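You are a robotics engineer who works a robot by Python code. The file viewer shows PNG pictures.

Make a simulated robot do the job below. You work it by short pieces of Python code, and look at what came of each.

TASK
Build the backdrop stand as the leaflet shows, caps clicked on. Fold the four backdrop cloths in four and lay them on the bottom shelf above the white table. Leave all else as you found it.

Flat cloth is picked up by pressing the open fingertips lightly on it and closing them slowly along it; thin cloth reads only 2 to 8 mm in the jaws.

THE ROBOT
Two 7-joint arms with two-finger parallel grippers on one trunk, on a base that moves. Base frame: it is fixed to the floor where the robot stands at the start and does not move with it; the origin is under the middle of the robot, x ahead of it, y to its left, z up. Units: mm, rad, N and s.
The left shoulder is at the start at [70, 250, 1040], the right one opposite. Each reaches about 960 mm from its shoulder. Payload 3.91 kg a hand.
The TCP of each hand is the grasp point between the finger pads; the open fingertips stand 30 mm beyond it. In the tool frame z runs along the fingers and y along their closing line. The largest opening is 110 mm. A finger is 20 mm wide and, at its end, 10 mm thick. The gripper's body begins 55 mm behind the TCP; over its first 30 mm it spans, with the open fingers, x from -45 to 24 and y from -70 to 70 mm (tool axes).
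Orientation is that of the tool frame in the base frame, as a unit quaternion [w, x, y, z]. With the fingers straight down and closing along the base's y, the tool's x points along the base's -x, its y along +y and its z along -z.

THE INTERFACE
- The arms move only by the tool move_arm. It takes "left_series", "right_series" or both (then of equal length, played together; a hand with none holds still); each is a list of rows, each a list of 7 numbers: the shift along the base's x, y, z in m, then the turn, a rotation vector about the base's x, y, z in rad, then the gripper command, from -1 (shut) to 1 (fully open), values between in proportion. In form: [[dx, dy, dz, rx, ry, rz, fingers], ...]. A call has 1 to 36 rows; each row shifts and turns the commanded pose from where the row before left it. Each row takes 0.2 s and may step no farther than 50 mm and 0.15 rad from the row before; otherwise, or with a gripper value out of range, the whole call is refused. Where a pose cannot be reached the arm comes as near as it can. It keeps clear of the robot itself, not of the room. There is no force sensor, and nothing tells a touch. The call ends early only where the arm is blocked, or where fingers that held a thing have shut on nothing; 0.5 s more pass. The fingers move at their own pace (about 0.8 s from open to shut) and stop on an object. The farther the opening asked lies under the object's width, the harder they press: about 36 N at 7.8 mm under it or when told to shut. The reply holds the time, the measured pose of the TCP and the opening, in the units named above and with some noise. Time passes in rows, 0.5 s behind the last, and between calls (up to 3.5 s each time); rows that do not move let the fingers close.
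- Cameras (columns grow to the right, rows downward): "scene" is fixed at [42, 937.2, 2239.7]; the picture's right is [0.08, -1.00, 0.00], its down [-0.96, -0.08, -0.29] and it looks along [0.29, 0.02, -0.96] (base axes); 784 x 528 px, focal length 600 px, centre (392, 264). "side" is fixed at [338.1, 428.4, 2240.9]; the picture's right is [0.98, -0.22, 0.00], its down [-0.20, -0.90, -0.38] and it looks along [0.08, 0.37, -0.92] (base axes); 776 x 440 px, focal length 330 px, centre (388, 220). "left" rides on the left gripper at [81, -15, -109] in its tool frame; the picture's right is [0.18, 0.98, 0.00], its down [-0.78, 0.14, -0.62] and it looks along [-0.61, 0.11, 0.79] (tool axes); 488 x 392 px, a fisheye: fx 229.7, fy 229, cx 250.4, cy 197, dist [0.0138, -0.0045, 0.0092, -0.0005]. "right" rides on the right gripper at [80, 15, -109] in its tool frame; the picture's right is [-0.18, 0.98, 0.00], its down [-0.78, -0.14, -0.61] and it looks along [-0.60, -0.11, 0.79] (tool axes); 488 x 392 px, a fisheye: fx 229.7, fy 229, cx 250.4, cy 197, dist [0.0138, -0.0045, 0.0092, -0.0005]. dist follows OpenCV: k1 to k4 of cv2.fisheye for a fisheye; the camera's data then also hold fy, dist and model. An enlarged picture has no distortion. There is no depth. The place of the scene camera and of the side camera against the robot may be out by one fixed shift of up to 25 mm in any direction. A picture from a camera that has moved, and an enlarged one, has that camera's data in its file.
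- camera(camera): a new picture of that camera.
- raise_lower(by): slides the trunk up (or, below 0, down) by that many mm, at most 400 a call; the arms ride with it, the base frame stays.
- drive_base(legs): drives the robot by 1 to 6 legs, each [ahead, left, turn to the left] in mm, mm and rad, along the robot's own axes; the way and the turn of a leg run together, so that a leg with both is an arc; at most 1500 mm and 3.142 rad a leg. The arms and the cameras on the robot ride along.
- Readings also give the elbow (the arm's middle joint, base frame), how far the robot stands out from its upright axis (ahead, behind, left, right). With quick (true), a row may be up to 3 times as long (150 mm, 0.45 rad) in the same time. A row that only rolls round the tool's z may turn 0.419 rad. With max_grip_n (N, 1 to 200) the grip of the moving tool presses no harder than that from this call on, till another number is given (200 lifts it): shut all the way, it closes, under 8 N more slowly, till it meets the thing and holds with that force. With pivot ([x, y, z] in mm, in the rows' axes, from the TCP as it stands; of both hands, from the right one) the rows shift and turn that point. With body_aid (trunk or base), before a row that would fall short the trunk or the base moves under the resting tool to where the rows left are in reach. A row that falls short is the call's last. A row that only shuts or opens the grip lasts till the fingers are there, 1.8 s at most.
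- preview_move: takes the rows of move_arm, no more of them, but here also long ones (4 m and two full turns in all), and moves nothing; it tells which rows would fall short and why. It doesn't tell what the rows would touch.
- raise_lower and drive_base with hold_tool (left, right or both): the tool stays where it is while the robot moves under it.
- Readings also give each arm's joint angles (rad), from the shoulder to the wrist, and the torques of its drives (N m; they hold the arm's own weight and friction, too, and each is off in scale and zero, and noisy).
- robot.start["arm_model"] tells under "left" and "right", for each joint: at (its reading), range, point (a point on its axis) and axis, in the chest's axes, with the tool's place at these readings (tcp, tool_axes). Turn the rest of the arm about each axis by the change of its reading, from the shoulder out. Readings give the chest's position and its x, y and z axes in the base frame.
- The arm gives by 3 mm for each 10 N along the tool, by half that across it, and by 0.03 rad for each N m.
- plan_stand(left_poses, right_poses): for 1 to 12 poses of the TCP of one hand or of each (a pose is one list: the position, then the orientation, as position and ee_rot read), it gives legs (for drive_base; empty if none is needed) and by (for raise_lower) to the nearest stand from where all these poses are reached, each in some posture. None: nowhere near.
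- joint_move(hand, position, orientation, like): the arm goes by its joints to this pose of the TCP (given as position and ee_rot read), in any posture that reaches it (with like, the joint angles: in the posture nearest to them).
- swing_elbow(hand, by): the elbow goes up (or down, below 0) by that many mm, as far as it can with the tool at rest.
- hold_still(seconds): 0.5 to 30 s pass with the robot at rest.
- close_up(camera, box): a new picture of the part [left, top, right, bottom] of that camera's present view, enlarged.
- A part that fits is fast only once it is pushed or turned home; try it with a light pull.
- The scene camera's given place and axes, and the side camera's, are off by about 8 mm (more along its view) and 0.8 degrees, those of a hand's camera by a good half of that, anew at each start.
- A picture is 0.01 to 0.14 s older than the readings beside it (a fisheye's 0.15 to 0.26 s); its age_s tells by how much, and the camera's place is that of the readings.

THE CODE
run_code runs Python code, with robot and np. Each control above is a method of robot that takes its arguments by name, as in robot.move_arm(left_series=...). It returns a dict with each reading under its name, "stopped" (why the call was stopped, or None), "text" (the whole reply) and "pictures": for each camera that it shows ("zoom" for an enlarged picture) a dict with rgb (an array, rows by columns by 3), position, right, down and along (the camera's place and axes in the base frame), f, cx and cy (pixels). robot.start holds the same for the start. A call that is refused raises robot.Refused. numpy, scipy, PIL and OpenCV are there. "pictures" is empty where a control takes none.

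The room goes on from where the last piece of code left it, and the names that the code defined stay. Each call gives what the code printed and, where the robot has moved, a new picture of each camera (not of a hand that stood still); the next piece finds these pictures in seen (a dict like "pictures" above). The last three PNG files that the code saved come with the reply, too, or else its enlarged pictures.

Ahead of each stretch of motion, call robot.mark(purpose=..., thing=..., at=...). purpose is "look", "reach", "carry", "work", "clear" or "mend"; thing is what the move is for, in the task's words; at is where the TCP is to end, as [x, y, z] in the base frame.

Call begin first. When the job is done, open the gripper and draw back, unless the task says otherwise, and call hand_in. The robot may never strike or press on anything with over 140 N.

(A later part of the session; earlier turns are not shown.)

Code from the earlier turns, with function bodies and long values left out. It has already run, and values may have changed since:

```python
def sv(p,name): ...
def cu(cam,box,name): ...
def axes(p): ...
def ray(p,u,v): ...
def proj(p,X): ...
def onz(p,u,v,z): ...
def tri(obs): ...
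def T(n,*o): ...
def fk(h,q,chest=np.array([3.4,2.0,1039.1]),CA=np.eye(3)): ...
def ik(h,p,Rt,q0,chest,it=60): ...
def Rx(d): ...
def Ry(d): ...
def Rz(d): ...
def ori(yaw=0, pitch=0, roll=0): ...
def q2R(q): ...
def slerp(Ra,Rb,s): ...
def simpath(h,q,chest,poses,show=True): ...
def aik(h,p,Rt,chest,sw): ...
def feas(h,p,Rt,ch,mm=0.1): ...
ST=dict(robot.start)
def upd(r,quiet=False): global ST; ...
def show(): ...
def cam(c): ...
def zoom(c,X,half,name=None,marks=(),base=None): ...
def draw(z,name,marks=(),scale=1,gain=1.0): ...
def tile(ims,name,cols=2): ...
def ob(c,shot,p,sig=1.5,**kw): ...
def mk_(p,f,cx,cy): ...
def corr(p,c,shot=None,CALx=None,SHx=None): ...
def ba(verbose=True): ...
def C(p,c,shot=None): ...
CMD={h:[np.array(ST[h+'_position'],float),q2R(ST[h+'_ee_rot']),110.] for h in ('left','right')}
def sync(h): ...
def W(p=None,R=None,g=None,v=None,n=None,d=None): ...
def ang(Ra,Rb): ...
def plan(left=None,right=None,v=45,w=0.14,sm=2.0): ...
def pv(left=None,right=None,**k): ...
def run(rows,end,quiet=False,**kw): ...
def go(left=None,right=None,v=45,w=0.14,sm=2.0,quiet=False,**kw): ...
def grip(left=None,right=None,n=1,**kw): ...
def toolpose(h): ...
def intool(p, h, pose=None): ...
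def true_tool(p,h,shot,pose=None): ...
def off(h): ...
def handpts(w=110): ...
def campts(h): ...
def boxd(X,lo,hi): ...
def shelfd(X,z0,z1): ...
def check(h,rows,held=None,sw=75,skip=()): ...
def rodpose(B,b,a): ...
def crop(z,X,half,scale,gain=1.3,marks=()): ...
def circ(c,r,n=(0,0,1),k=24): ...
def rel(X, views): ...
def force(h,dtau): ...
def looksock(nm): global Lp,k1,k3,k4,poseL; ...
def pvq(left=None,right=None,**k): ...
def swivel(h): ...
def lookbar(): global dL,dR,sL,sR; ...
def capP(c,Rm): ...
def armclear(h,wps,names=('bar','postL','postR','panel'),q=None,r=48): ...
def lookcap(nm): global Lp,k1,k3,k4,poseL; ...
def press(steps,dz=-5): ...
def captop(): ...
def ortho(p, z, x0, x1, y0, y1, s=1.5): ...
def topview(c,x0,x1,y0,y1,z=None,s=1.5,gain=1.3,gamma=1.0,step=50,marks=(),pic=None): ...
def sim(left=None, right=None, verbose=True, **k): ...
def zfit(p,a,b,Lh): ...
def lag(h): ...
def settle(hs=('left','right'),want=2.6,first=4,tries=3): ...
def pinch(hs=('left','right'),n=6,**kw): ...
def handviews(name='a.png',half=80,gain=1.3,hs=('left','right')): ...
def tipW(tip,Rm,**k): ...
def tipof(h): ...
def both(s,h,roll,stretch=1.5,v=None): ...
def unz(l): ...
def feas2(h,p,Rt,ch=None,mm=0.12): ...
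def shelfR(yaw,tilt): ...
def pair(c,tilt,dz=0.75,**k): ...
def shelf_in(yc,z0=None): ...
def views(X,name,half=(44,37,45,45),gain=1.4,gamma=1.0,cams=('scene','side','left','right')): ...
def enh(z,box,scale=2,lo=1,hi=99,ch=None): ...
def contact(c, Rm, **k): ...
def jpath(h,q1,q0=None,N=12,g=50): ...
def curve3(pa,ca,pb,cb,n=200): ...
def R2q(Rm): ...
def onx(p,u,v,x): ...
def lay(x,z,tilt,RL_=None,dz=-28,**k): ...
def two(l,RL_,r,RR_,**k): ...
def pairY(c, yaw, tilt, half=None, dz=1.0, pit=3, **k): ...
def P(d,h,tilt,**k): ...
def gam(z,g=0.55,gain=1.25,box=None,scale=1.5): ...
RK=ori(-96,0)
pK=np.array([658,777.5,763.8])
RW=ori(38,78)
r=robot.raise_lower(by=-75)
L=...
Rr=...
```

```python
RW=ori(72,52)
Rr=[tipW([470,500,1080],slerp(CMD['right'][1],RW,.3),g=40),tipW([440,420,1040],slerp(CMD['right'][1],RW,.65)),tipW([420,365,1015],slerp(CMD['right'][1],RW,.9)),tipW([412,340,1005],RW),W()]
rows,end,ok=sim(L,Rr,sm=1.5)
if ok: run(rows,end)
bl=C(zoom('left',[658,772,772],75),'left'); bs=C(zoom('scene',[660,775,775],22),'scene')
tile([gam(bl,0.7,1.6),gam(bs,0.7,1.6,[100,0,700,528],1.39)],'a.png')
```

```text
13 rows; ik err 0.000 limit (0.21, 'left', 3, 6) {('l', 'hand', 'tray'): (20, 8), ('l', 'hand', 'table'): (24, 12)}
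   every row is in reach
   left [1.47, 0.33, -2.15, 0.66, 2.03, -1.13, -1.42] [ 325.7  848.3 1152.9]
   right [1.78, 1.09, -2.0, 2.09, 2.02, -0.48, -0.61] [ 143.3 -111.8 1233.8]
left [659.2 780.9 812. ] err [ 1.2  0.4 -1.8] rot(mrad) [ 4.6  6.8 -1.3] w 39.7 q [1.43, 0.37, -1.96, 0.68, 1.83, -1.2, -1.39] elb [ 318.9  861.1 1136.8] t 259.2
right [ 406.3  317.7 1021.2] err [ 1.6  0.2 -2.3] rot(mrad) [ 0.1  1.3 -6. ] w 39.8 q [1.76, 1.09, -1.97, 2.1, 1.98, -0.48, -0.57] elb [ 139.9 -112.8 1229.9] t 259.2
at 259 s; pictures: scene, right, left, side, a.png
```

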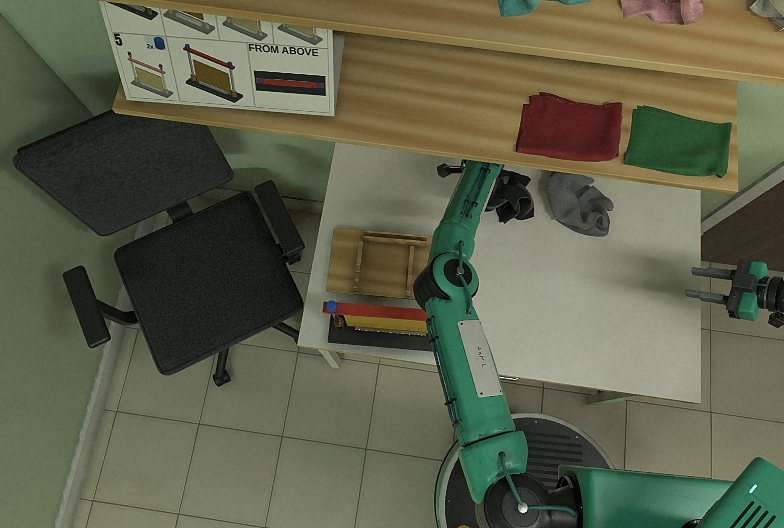

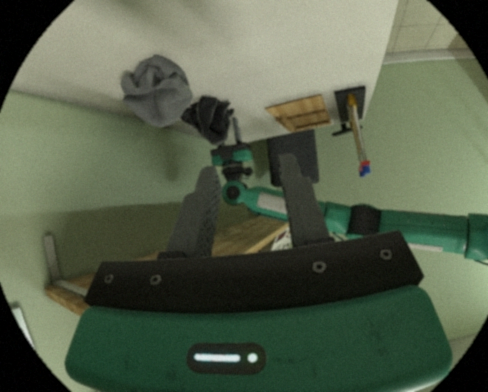

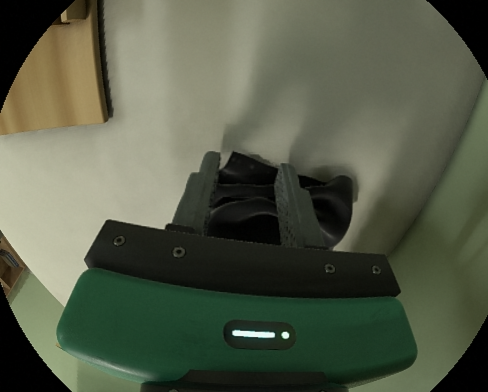

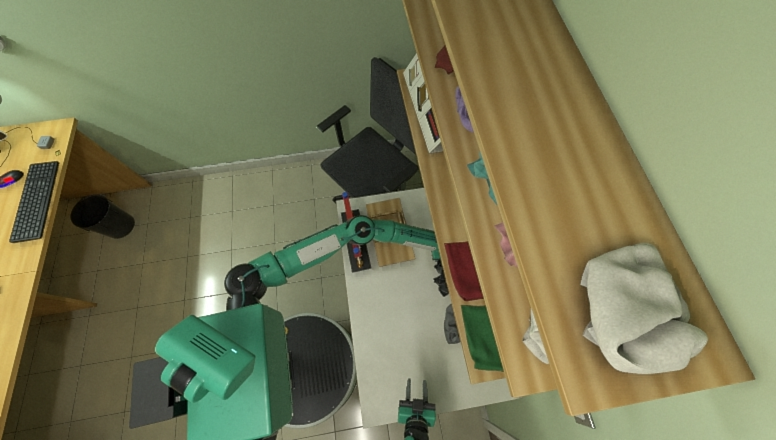

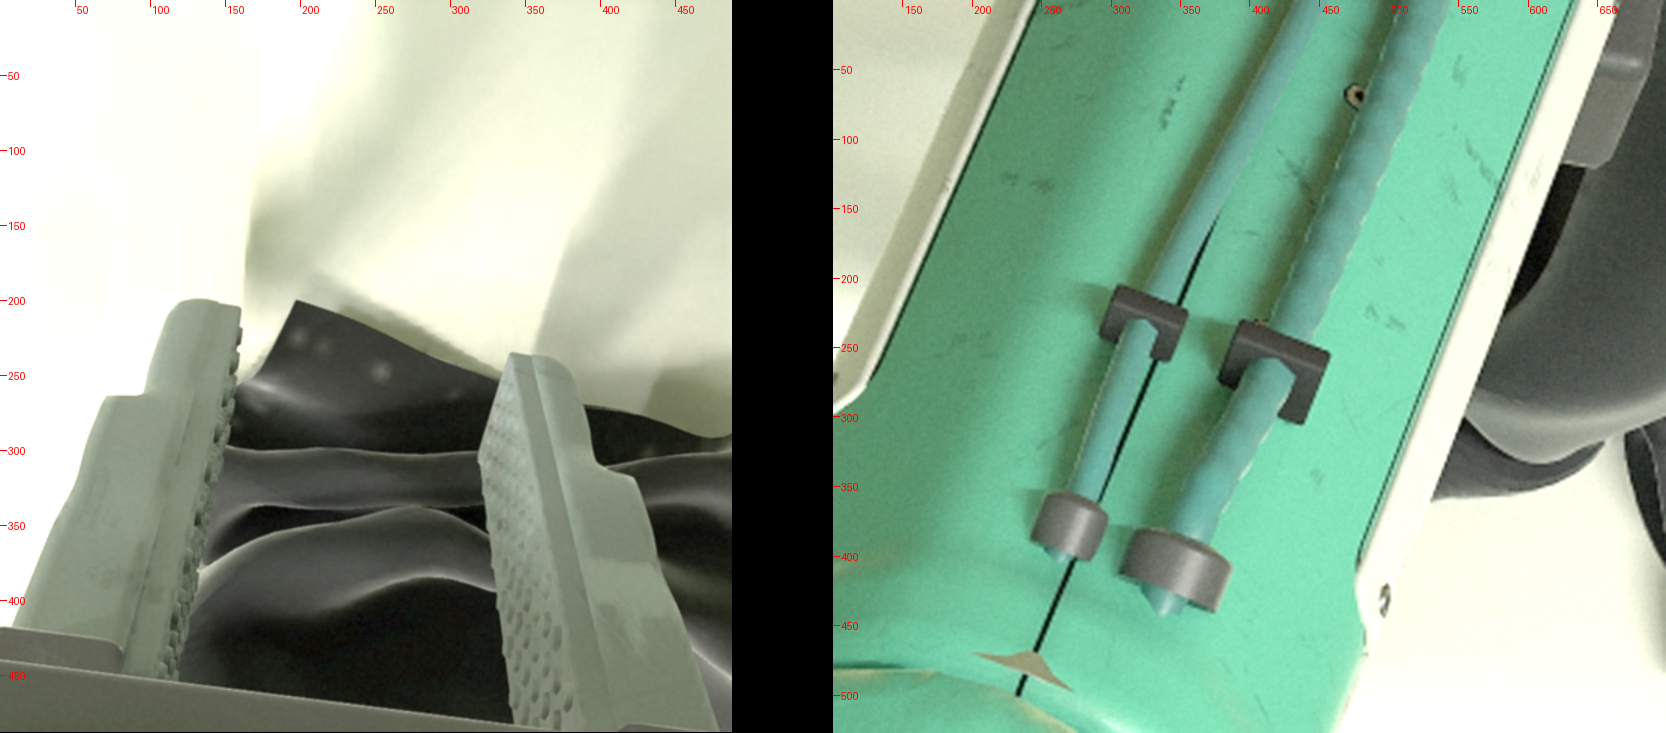

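```python
print('K1 @768',onz(bl,197,200,768),'@772',onz(bl,197,200,772))
for uv in [(250,220),(330,252),(400,272),(470,290),(175,245),(160,255)]: print(uv,np.round(onz(bl,*uv,767),1))
for uv in [(150,297),(230,300),(320,301),(440,310)]: print('upper',uv,[np.round(onz(bl,*uv,z),1) for z in (770,778,786)])
p,Rm=toolpose('left')
for s in (-1,1): print([np.round(proj(bl,p+Rm@np.array([x,s*19.85,30]))) for x in (10,8,-8,-10)])
print(onz(bl,340,236,p[2]-30),onz(bl,318,305,p[2]-30),onz(bl,160,204,p[2]-30),p)
```

```text
K1 @768 [645.5 787.2 768. ] @772 [645.7 789.2 772. ]
(250, 220) [658.9 782.1 767. ]
(330, 252) [680.4 774.4 767. ]
(400, 272) [699.8 769.6 767. ]
(470, 290) [719.9 765.3 767. ]
(175, 245) [640.  773.5 767. ]
(160, 255) [636.1 770.2 767. ]
upper (150, 297) [array([633.6, 758.7, 770. ]), array([634.7, 764.3, 778. ]), array([635.8, 769.9, 786. ])]
upper (230, 300) [array([655.1, 759.3, 770. ]), array([655.1, 764.9, 778. ]), array([655.1, 770.4, 786. ])]
upper (320, 301) [array([679.4, 760.8, 770. ]), array([678. , 766.2, 778. ]), array([676.7, 771.7, 786. ])]
upper (440, 310) [array([712.3, 760.2, 770. ]), array([709.2, 765.7, 778. ]), array([706.1, 771.2, 786. ])]
[array([170., 203.]), array([169., 211.]), array([162., 270.]), array([162., 277.])]
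[array([342., 230.]), array([340., 238.]), array([323., 294.]), array([321., 301.])]
[679.6 787.5 782. ] [677.  767.7 782. ] [638.1 792.6 782. ] [659.2 780.9 812. ]
at 259 s; pictures: none, as the robot has not moved
```

```python
pK=np.array([658,777,763.8])
go(left=[tipW(pK+[0,0,3],RK,v=15)],sm=0.5,quiet=True); settle(('left',),want=3.4,first=5)
z0=C(zoom('left',tipof('left'),75),'left')
pinch(('left',),n=6)
z1=C(zoom('left',tipof('left'),75),'left')
tile([gam(z0,0.7,1.6),gam(z1,0.7,1.6)],'a.png')
```

```text
{'left': (794.4, np.float64(2.6))}
{'left': (794.3, np.float64(3.7))}
left [659.9 776.5 794.1] err [ 1.9 -0.5  3.5] rot(mrad) [ 0.1  2.8 -2.8] w 2.0 q [1.4, 0.33, -1.97, 0.62, 1.86, -1.17, -1.42] elb [ 321.   846.9 1124.8] t 263.9
at 264 s; pictures: scene, left, side, a.png
```

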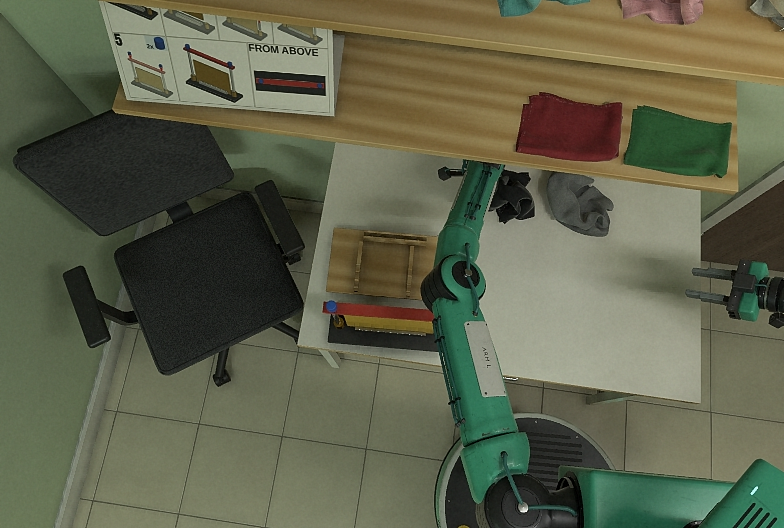

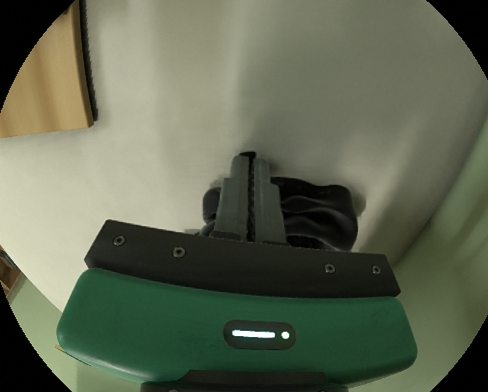

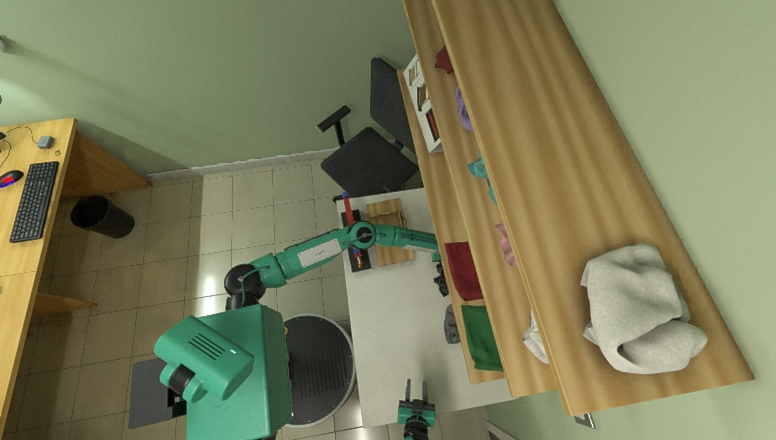

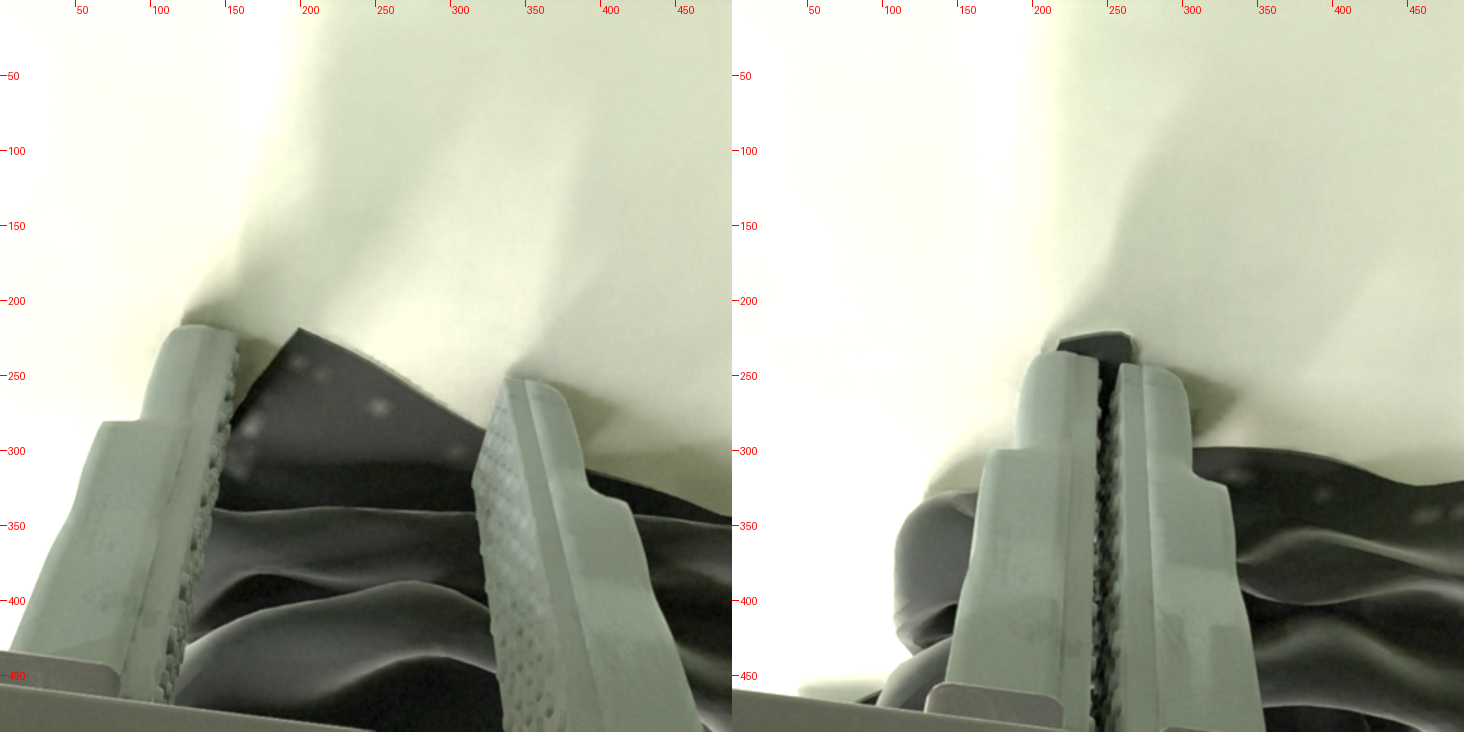

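```python
RH=Ry(-22)@ori(-90,5)
L=[tipW([650,780,785],RK,v=15),tipW([575,755,822],slerp(RK,RH,.5),v=35),tipW([490,700,930],slerp(RK,RH,.9)),tipW([435,610,1100],RH),tipW([420,545,1215],RH)]
rows,end,ok=sim(L,None,sm=1.5)
```

```text
17 rows; ik err 0.000 limit (0.42, 'right', 4, 0) {('l', 'hand', 'table'): (5, 0)}
   every row is in reach
   left [2.26, 0.53, -1.79, 1.9, 1.82, -1.34, -0.24] [ 220.8  915.6 1424.7]
at 264 s; pictures: scene, side
```

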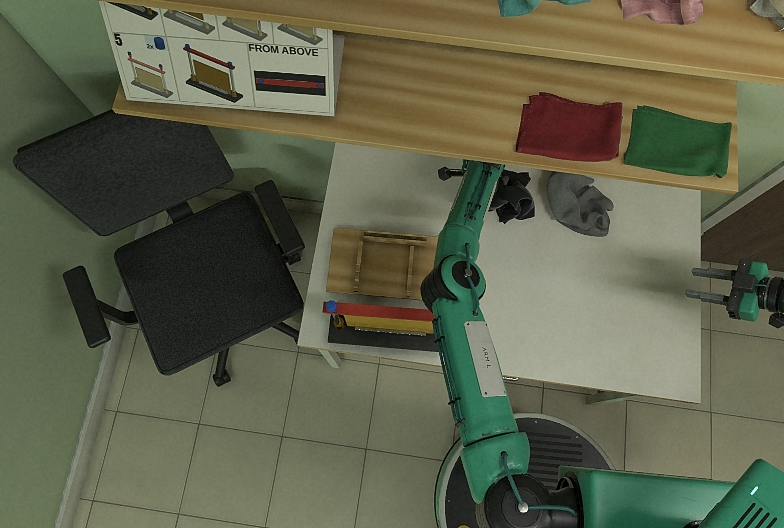

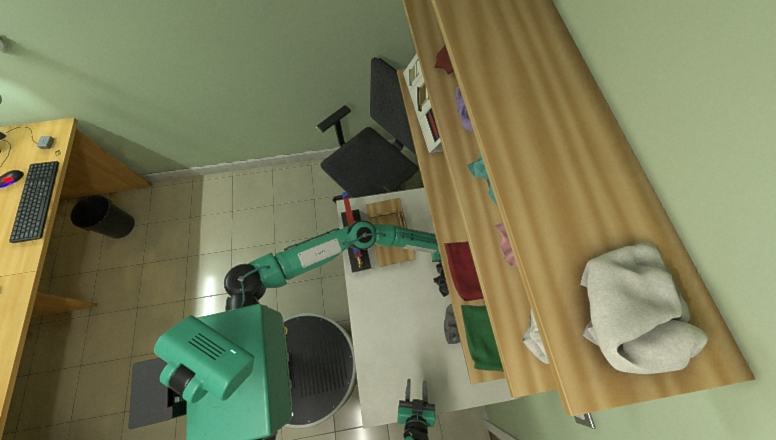

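```python
L[-1]=tipW([420,545,1238],RH)
rows,end=plan(L,None,sm=1.5)
robot.mark(purpose='carry',thing='black backdrop cloth',at=[409,548,1266])
run(rows,end)
v=views([420,540,1010],name='v.png',half=(75,45,130,130),gain=1.5,gamma=0.7)
```

```text
left [ 409.8  547.  1263.6] err [ 1.  -0.6 -2.1] rot(mrad) [ 7.   7.9 -2.2] w 2.0 q [2.28, 0.52, -1.76, 1.87, 1.86, -1.39, -0.27] elb [ 218.2  915.  1428.9] t 268.6
at 271 s; pictures: scene, left, side, v.png
```

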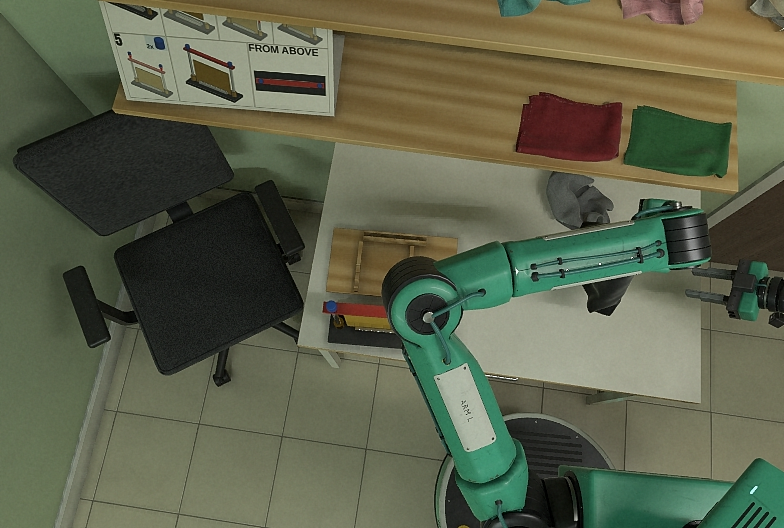

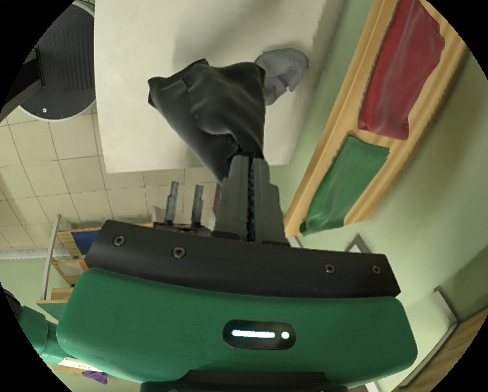

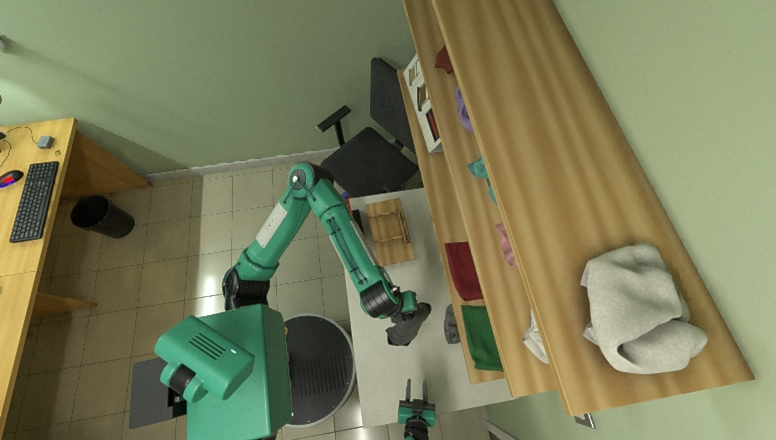

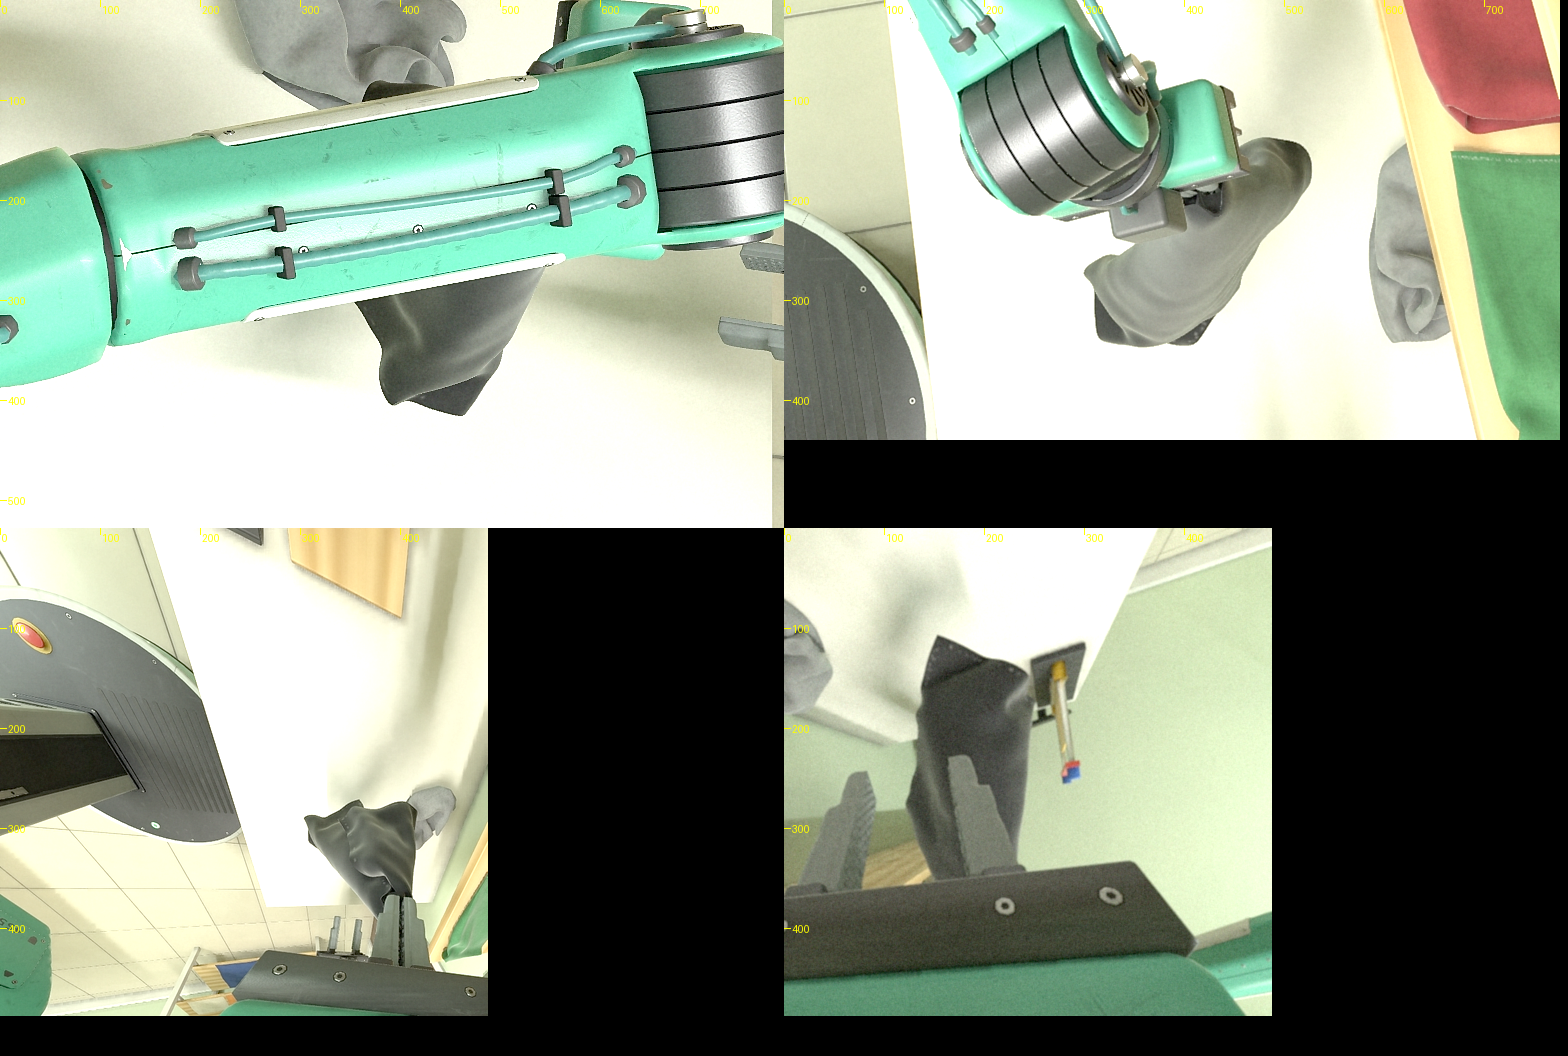

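```python
bl=C(zoom('left',[400,520,1080],75),'left'); bs=C(zoom('scene',[370,490,1000],36),'scene'); br=C(zoom('right',[410,510,1000],105),'right'); bd=C(zoom('side',[410,510,1050],30),'side')
tile([gam(bl,0.65,1.6),gam(bs,0.65,1.6,[100,0,700,528],1.39),gam(br,0.6,1.8),gam(bd,0.7,1.4,[100,0,700,440],1.39)],'a.png')
```

```text
at 273 s; pictures: a.png
```

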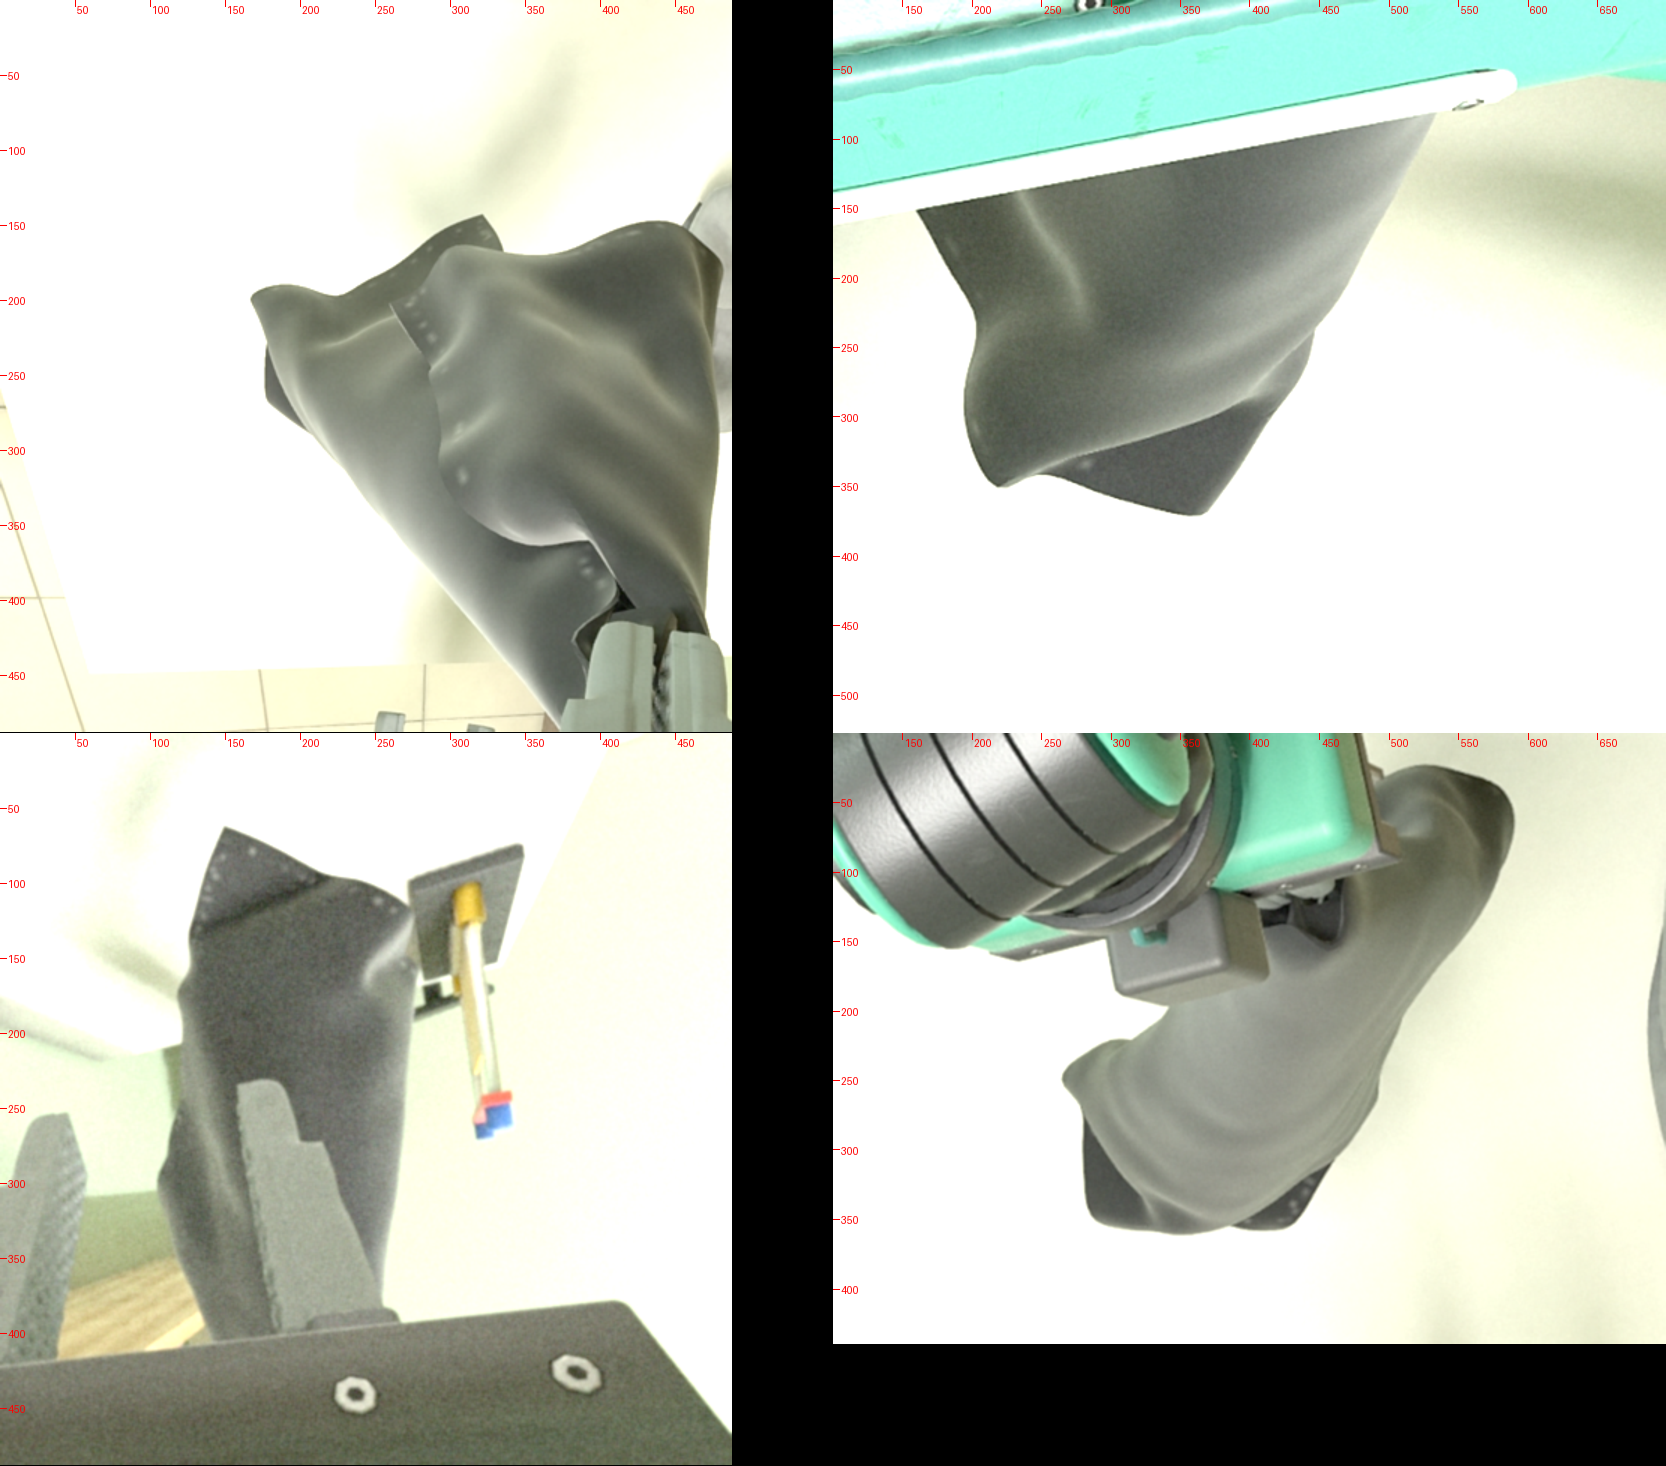

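```python
print('r149,63 - l322,143',tri([(br,149,63),(bl,322,143)]))
print('s362,371 - l177,262 - d288,348',tri([(bs,362,371),(bl,177,262),(bd,288,348)]), tri([(bs,362,371),(bl,177,262),(bd,288,348),(br,272,118)]))
print('s220,350 - l167,198 - d265,248',tri([(bs,220,350),(bl,167,198),(bd,265,248)]))
print('d425,355 r149,63',tri([(bd,425,355),(br,149,63)]))
for zz in range(850,1101,50): X=onz(bl,260,203,zz); print('A?',np.round(X),np.round(proj(bs,X)),np.round(proj(br,X)),np.round(proj(bd,X)))
for zz in range(800,1001,50): X=onz(bl,322,143,zz); print('B?',np.round(X),np.round(proj(bs,X)),np.round(proj(br,X)),np.round(proj(bd,X)))
for zz in range(850,1101,50): X=onz(bl,450,150,zz); print('lobe',np.round(X),np.round(proj(bs,X)),np.round(proj(br,X)),np.round(proj(bd,X)))
print(bl['position'],br['position'])
```

```text
r149,63 - l322,143 (array([457.2, 546.7, 809.3]), [12.8, 12.8])
s362,371 - l177,262 - d288,348 (array([346.9, 475.7, 911.6]), [1.4, 2.4, 1.1]) (array([348.3, 476.1, 913.2]), [1.4, 3.5, 1.1, 4.5])
s220,350 - l167,198 - d265,248 (array([346.3, 523.9, 929.8]), [0.4, 0.4, 0.4])
d425,355 r149,63 (array([419.8, 457.3, 861.8]), [1.3, 1.3])
A? [412. 505. 850.] [197. 205.] [179.  75.] [392. 267.]
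A? [407. 518. 900.] [205. 179.] [198. 143.] [380. 237.]
A? [402. 531. 950.] [215. 152.] [217. 208.] [368. 205.]
A? [ 397.  544. 1000.] [225. 122.] [234. 269.] [355. 171.]
A? [ 392.  558. 1050.] [235.  90.] [250. 327.] [341. 134.]
A? [ 386.  571. 1100.] [247.  55.] [266. 382.] [326.  94.]
B? [472. 543. 800.] [35. 58.] [118.  65.] [474. 180.]
B? [462. 552. 850.] [52. 45.] [139. 119.] [459. 159.]
B? [452. 560. 900.] [70. 30.] [160. 172.] [443. 137.]
B? [442. 569. 950.] [90. 14.] [180. 225.] [426. 113.]
B? [ 432.  577. 1000.] [111.  -3.] [200. 277.] [408.  88.]
lobe [571. 559. 850.] [  33. -273.] [ 44. 155.] [647. 102.]
lobe [550. 566. 900.] [  52. -266.] [ 71. 199.] [619.  84.]
lobe [529. 574. 950.] [  73. -260.] [ 99. 244.] [588.  65.]
lobe [ 508.  582. 1000.] [  95. -252.] [127. 289.] [555.  44.]
lobe [ 487.  590. 1050.] [ 119. -244.] [156. 334.] [519.  22.]
lobe [ 466.  598. 1100.] [ 145. -236.] [184. 380.] [481.  -3.]
[ 360.2  637.2 1351.9] [ 353.   194.8 1020.7]
at 273 s; pictures: none, as the robot has not moved
```

```python
ch=np.array(ST['chest position'])
for yaw in (60,75):
  for tl_ in (15,25):
    R_=Ry(-tl_)@ori(yaw,0)
    print(yaw,tl_); sim([tipW([430,500,1250],Ry(-20)@ori(-15,0)),tipW([440,460,1262],R_)],None,sm=1.5,w=0.135)
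for p in ([390,465,925],[330,470,925]):
  for yaw in (-15,0,10):
    print(p,yaw,feas2('right',p,ori(yaw,88)),[(np.round(q,2).tolist(),np.round(E)) for q,E,m in aik('right',np.array(p,float),ori(yaw,88),ch,65) if m>-0.1 and q[5]<0])
```

```text
60 15
21 rows; ik err 0.000 limit (0.42, 'right', 4, 0) {}
   every row is in reach
   left [2.47, 0.17, -2.03, 1.53, 2.24, -1.32, 2.17] [ 198.3  779.7 1506.5]
60 25
21 rows; ik err 0.000 limit (0.42, 'right', 4, 0) {}
   every row is in reach
   left [2.52, 0.18, -2.04, 1.65, 2.08, -1.21, 2.3] [ 181.2  786.4 1518.8]
75 15
23 rows; ik err 0.000 limit (0.42, 'right', 4, 0) {}
   every row is in reach
   left [2.5, 0.15, -2.07, 1.53, 2.28, -1.3, 2.41] [ 190.3  774.1 1513.7]
75 25
23 rows; ik err 0.000 limit (0.42, 'left', 1, 22) {}
   every row is in reach
   left [2.55, 0.17, -2.08, 1.65, 2.12, -1.18, 2.54] [ 172.8  780.7 1525.8]
[390, 465, 925] -15 {'+': [(0, 55)], '-': [(0, 55)]} [([0.87, 0.27, -1.67, 1.94, -0.69, -1.97, 1.59], array([242., 146., 946.]))]
[390, 465, 925] 0 {'+': [(0, 90)], '-': [(0, 90)]} [([0.83, 0.4, -1.64, 2.04, -0.74, -1.67, 1.57], array([221.,  95., 944.]))]
[390, 465, 925] 10 {'+': [(0, 105)], '-': [(0, 120)]} [([0.79, 0.49, -1.59, 2.09, -0.76, -1.43, 1.56], array([201.,  62., 943.]))]
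[330, 470, 925] -15 {'+': [(0, 40)], '-': [(0, 40)]} []
[330, 470, 925] 0 {'+': [(0, 65)], '-': [(0, 65)]} [([0.84, 0.36, -1.78, 2.13, -0.78, -1.85, 1.57], array([227., 110., 943.]))]
[330, 470, 925] 10 {'+': [(0, 90)], '-': [(0, 90)]} [([0.81, 0.46, -1.74, 2.18, -0.81, -1.61, 1.56], array([208.,  73., 943.]))]
at 273 s; pictures: scene, side
```

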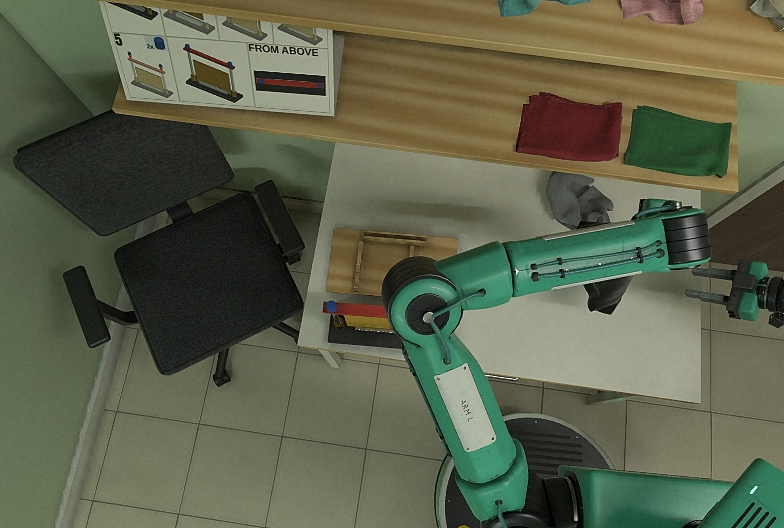

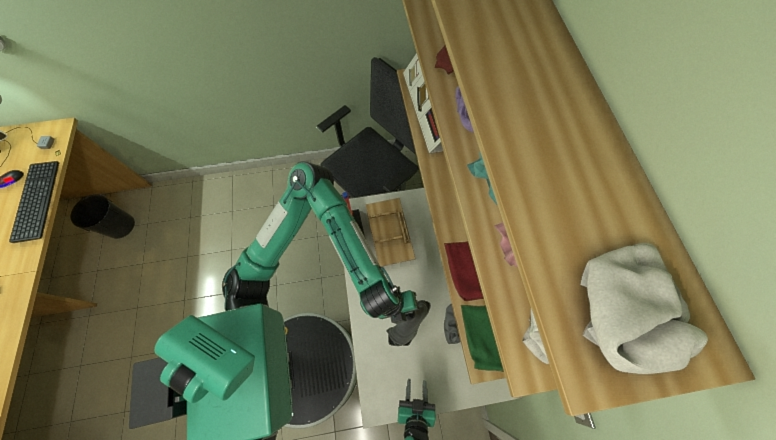

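```python
rows,end,ok=sim([tipW([430,525,1246],Ry(-17)@ori(-2,0)),tipW([440,500,1255],Ry(-12)@ori(86,0))],None,sm=1.5,w=0.14)
robot.mark(purpose='work',thing='black backdrop cloth',at=[434,500,1284])
if ok: run(rows,end)
bl=C(zoom('left',[430,500,1050],80),'left'); bs=C(zoom('scene',[420,520,980],45),'scene'); br=C(zoom('right',[420,500,980],115),'right'); bd=C(zoom('side',[430,520,1050],32),'side')
tile([gam(bl,0.65,1.6),gam(bs,0.65,1.6,[100,0,700,528],1.39),gam(br,0.6,1.8),gam(bd,0.7,1.4,[100,0,700,440],1.39)],'a.png')
```

```text
24 rows; ik err 0.000 limit (0.42, 'right', 4, 0) {}
   every row is in reach
   left [2.52, 0.22, -2.13, 1.57, 2.32, -1.3, 2.53] [ 183.1  801.4 1514.4]
left [ 433.7  500.2 1283.6] err [-0.1  0.2 -0.7] rot(mrad) [-0.4 -1.7  1.5] w 2.0 q [2.52, 0.22, -2.13, 1.58, 2.32, -1.3, 2.55] elb [ 180.  806. 1515.] t 279.2
at 281 s; pictures: scene, left, side, a.png
```

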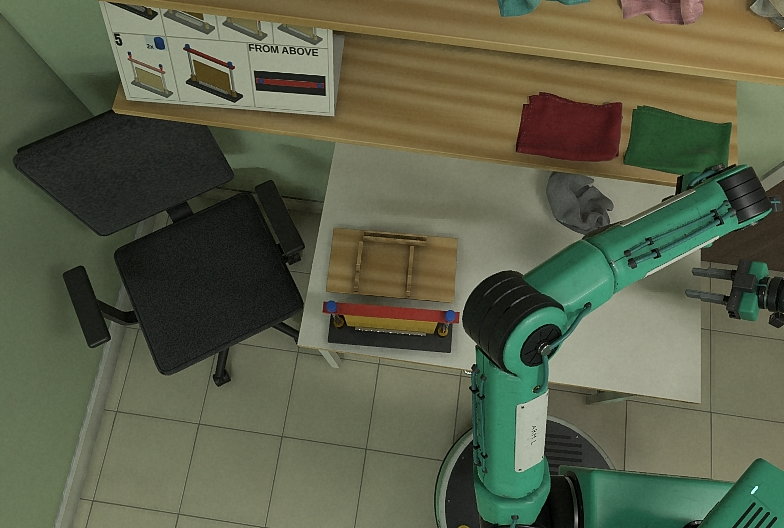

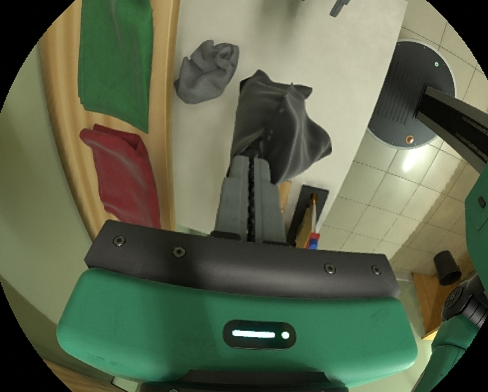

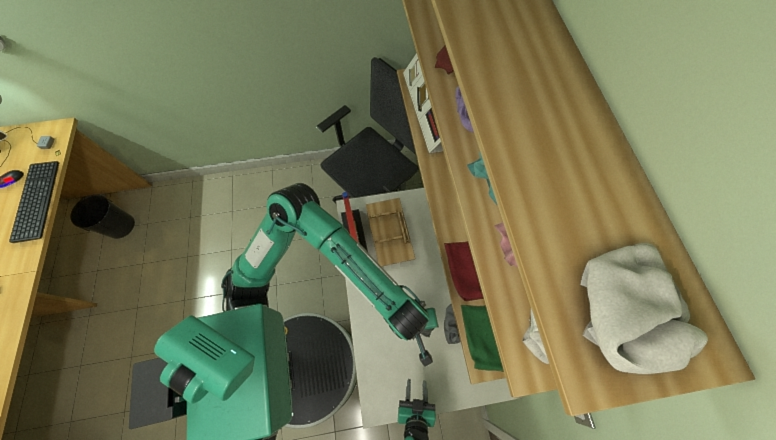

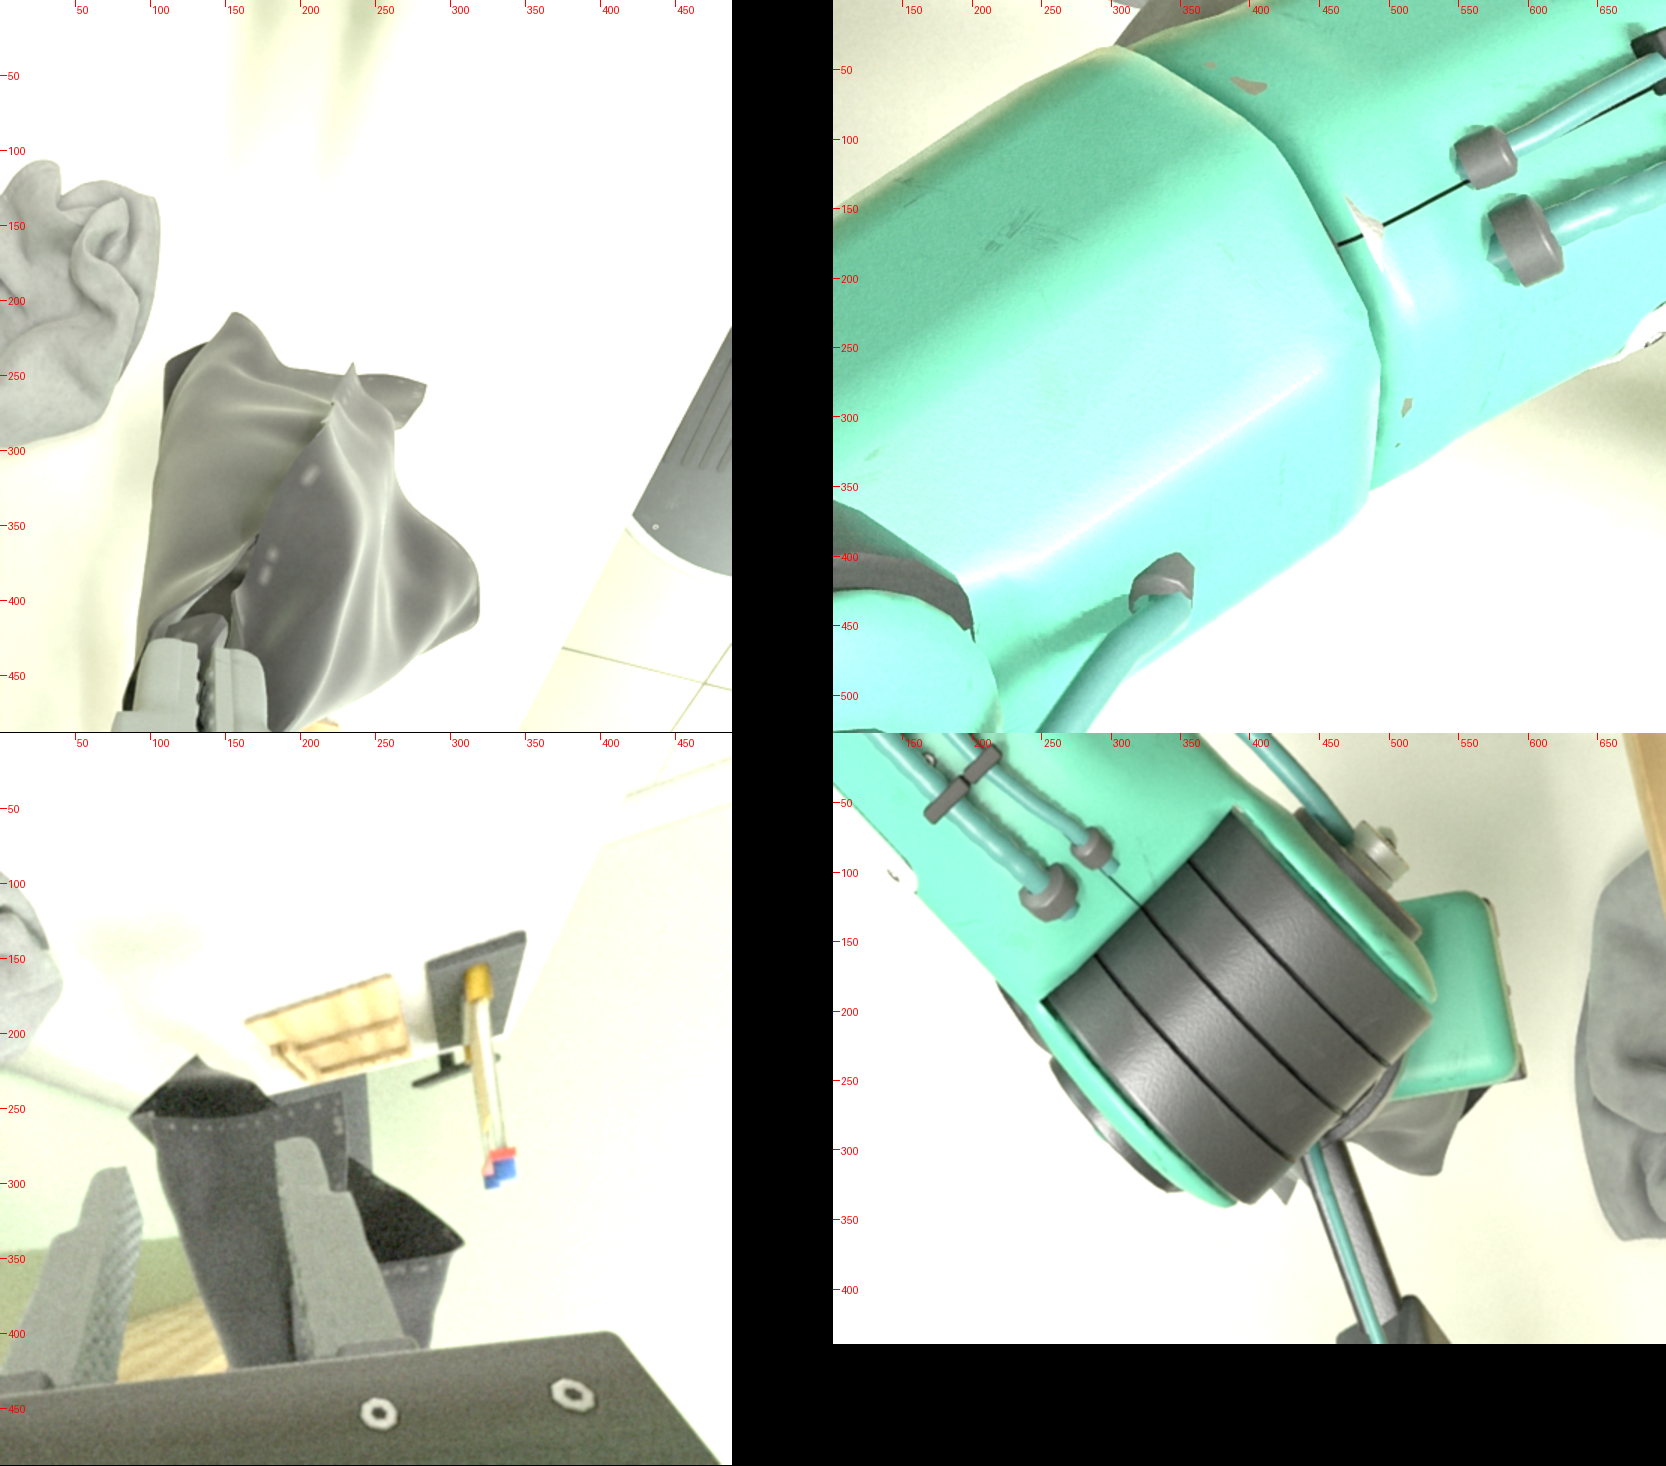

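```python
Bk,res=tri([(br,226,239),(bl,284,257)]); print('B',Bk,res)
print('lobe1',tri([(br,103,256),(bl,157,208)]), 'lobe -x',tri([(br,308,341),(bl,319,400)]),'A',tri([(bl,235,241),(bd,425,340)]))
hb=curve3(br,[(226,239),(200,244),(170,252),(140,257)],bl,[(284,257),(260,250),(225,250),(190,245),(175,225),(157,208)])
print(tri([(br,231,275),(bl,268,287)]))
print('dist to tip',np.linalg.norm(Bk-tipof('left')))
```

```text
B [394.8 480.6 951.8] [5.2, 5.2]
lobe1 (array([496.2, 461.5, 945.1]), [3.9, 3.9]) lobe -x (array([ 349.6,  551.3, 1042.6]), [2.4, 2.4]) A (array([ 427.8,  465. , 1038.8]), [1.4, 1.4])
(226, 239) [400.  480.6 951.1] [0.1, 0.1] 19
(200, 244) [421.  481.5 949.9] [0.1, 0.1] 57
(170, 252) [447.9 483.7 949.9] [0.1, 0.1] 105
(140, 257) [472.5 475.4 950. ] [0.1, 0.1] 155
(array([400. , 498.4, 977.5]), [2.9, 2.9])
dist to tip 307.16136347644226
at 281 s; pictures: none, as the robot has not moved
```

```python
RB=ori(4,86)
Rr=[tipW([368,405,975],slerp(CMD['right'][1],RB,.55),g=36),tipW([355,465,966],slerp(CMD['right'][1],RB,.9)),tipW([374,480,965],RB,v=25)]
rows,end,ok=sim(None,Rr,sm=1.5)
robot.mark(purpose='reach',thing='black backdrop cloth',at=[390,480,966])
if ok: run(rows,end)
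bl=C(zoom('left',[400,481,960],40),'left'); br=C(zoom('right',[400,481,960],70),'right')
tile([gam(bl,0.65,1.6),gam(br,0.6,1.8)],'a.png')
```

```text
11 rows; ik err 0.000 limit (0.06, 'right', 4, 5) {}
   every row is in reach
   right [0.72, 0.38, -1.53, 2.21, -0.76, -1.66, 1.36] [194.9 102.2 914.7]
right [344.4 477.9 965. ] err [ 0.3 -0.  -2.1] rot(mrad) [ 0.7  6.7 -3.3] w 36.8 q [0.74, 0.38, -1.55, 2.22, -0.75, -1.68, 1.38] elb [197.9 102.9 920. ] t 283.4
at 284 s; pictures: scene, right, side, a.png
```

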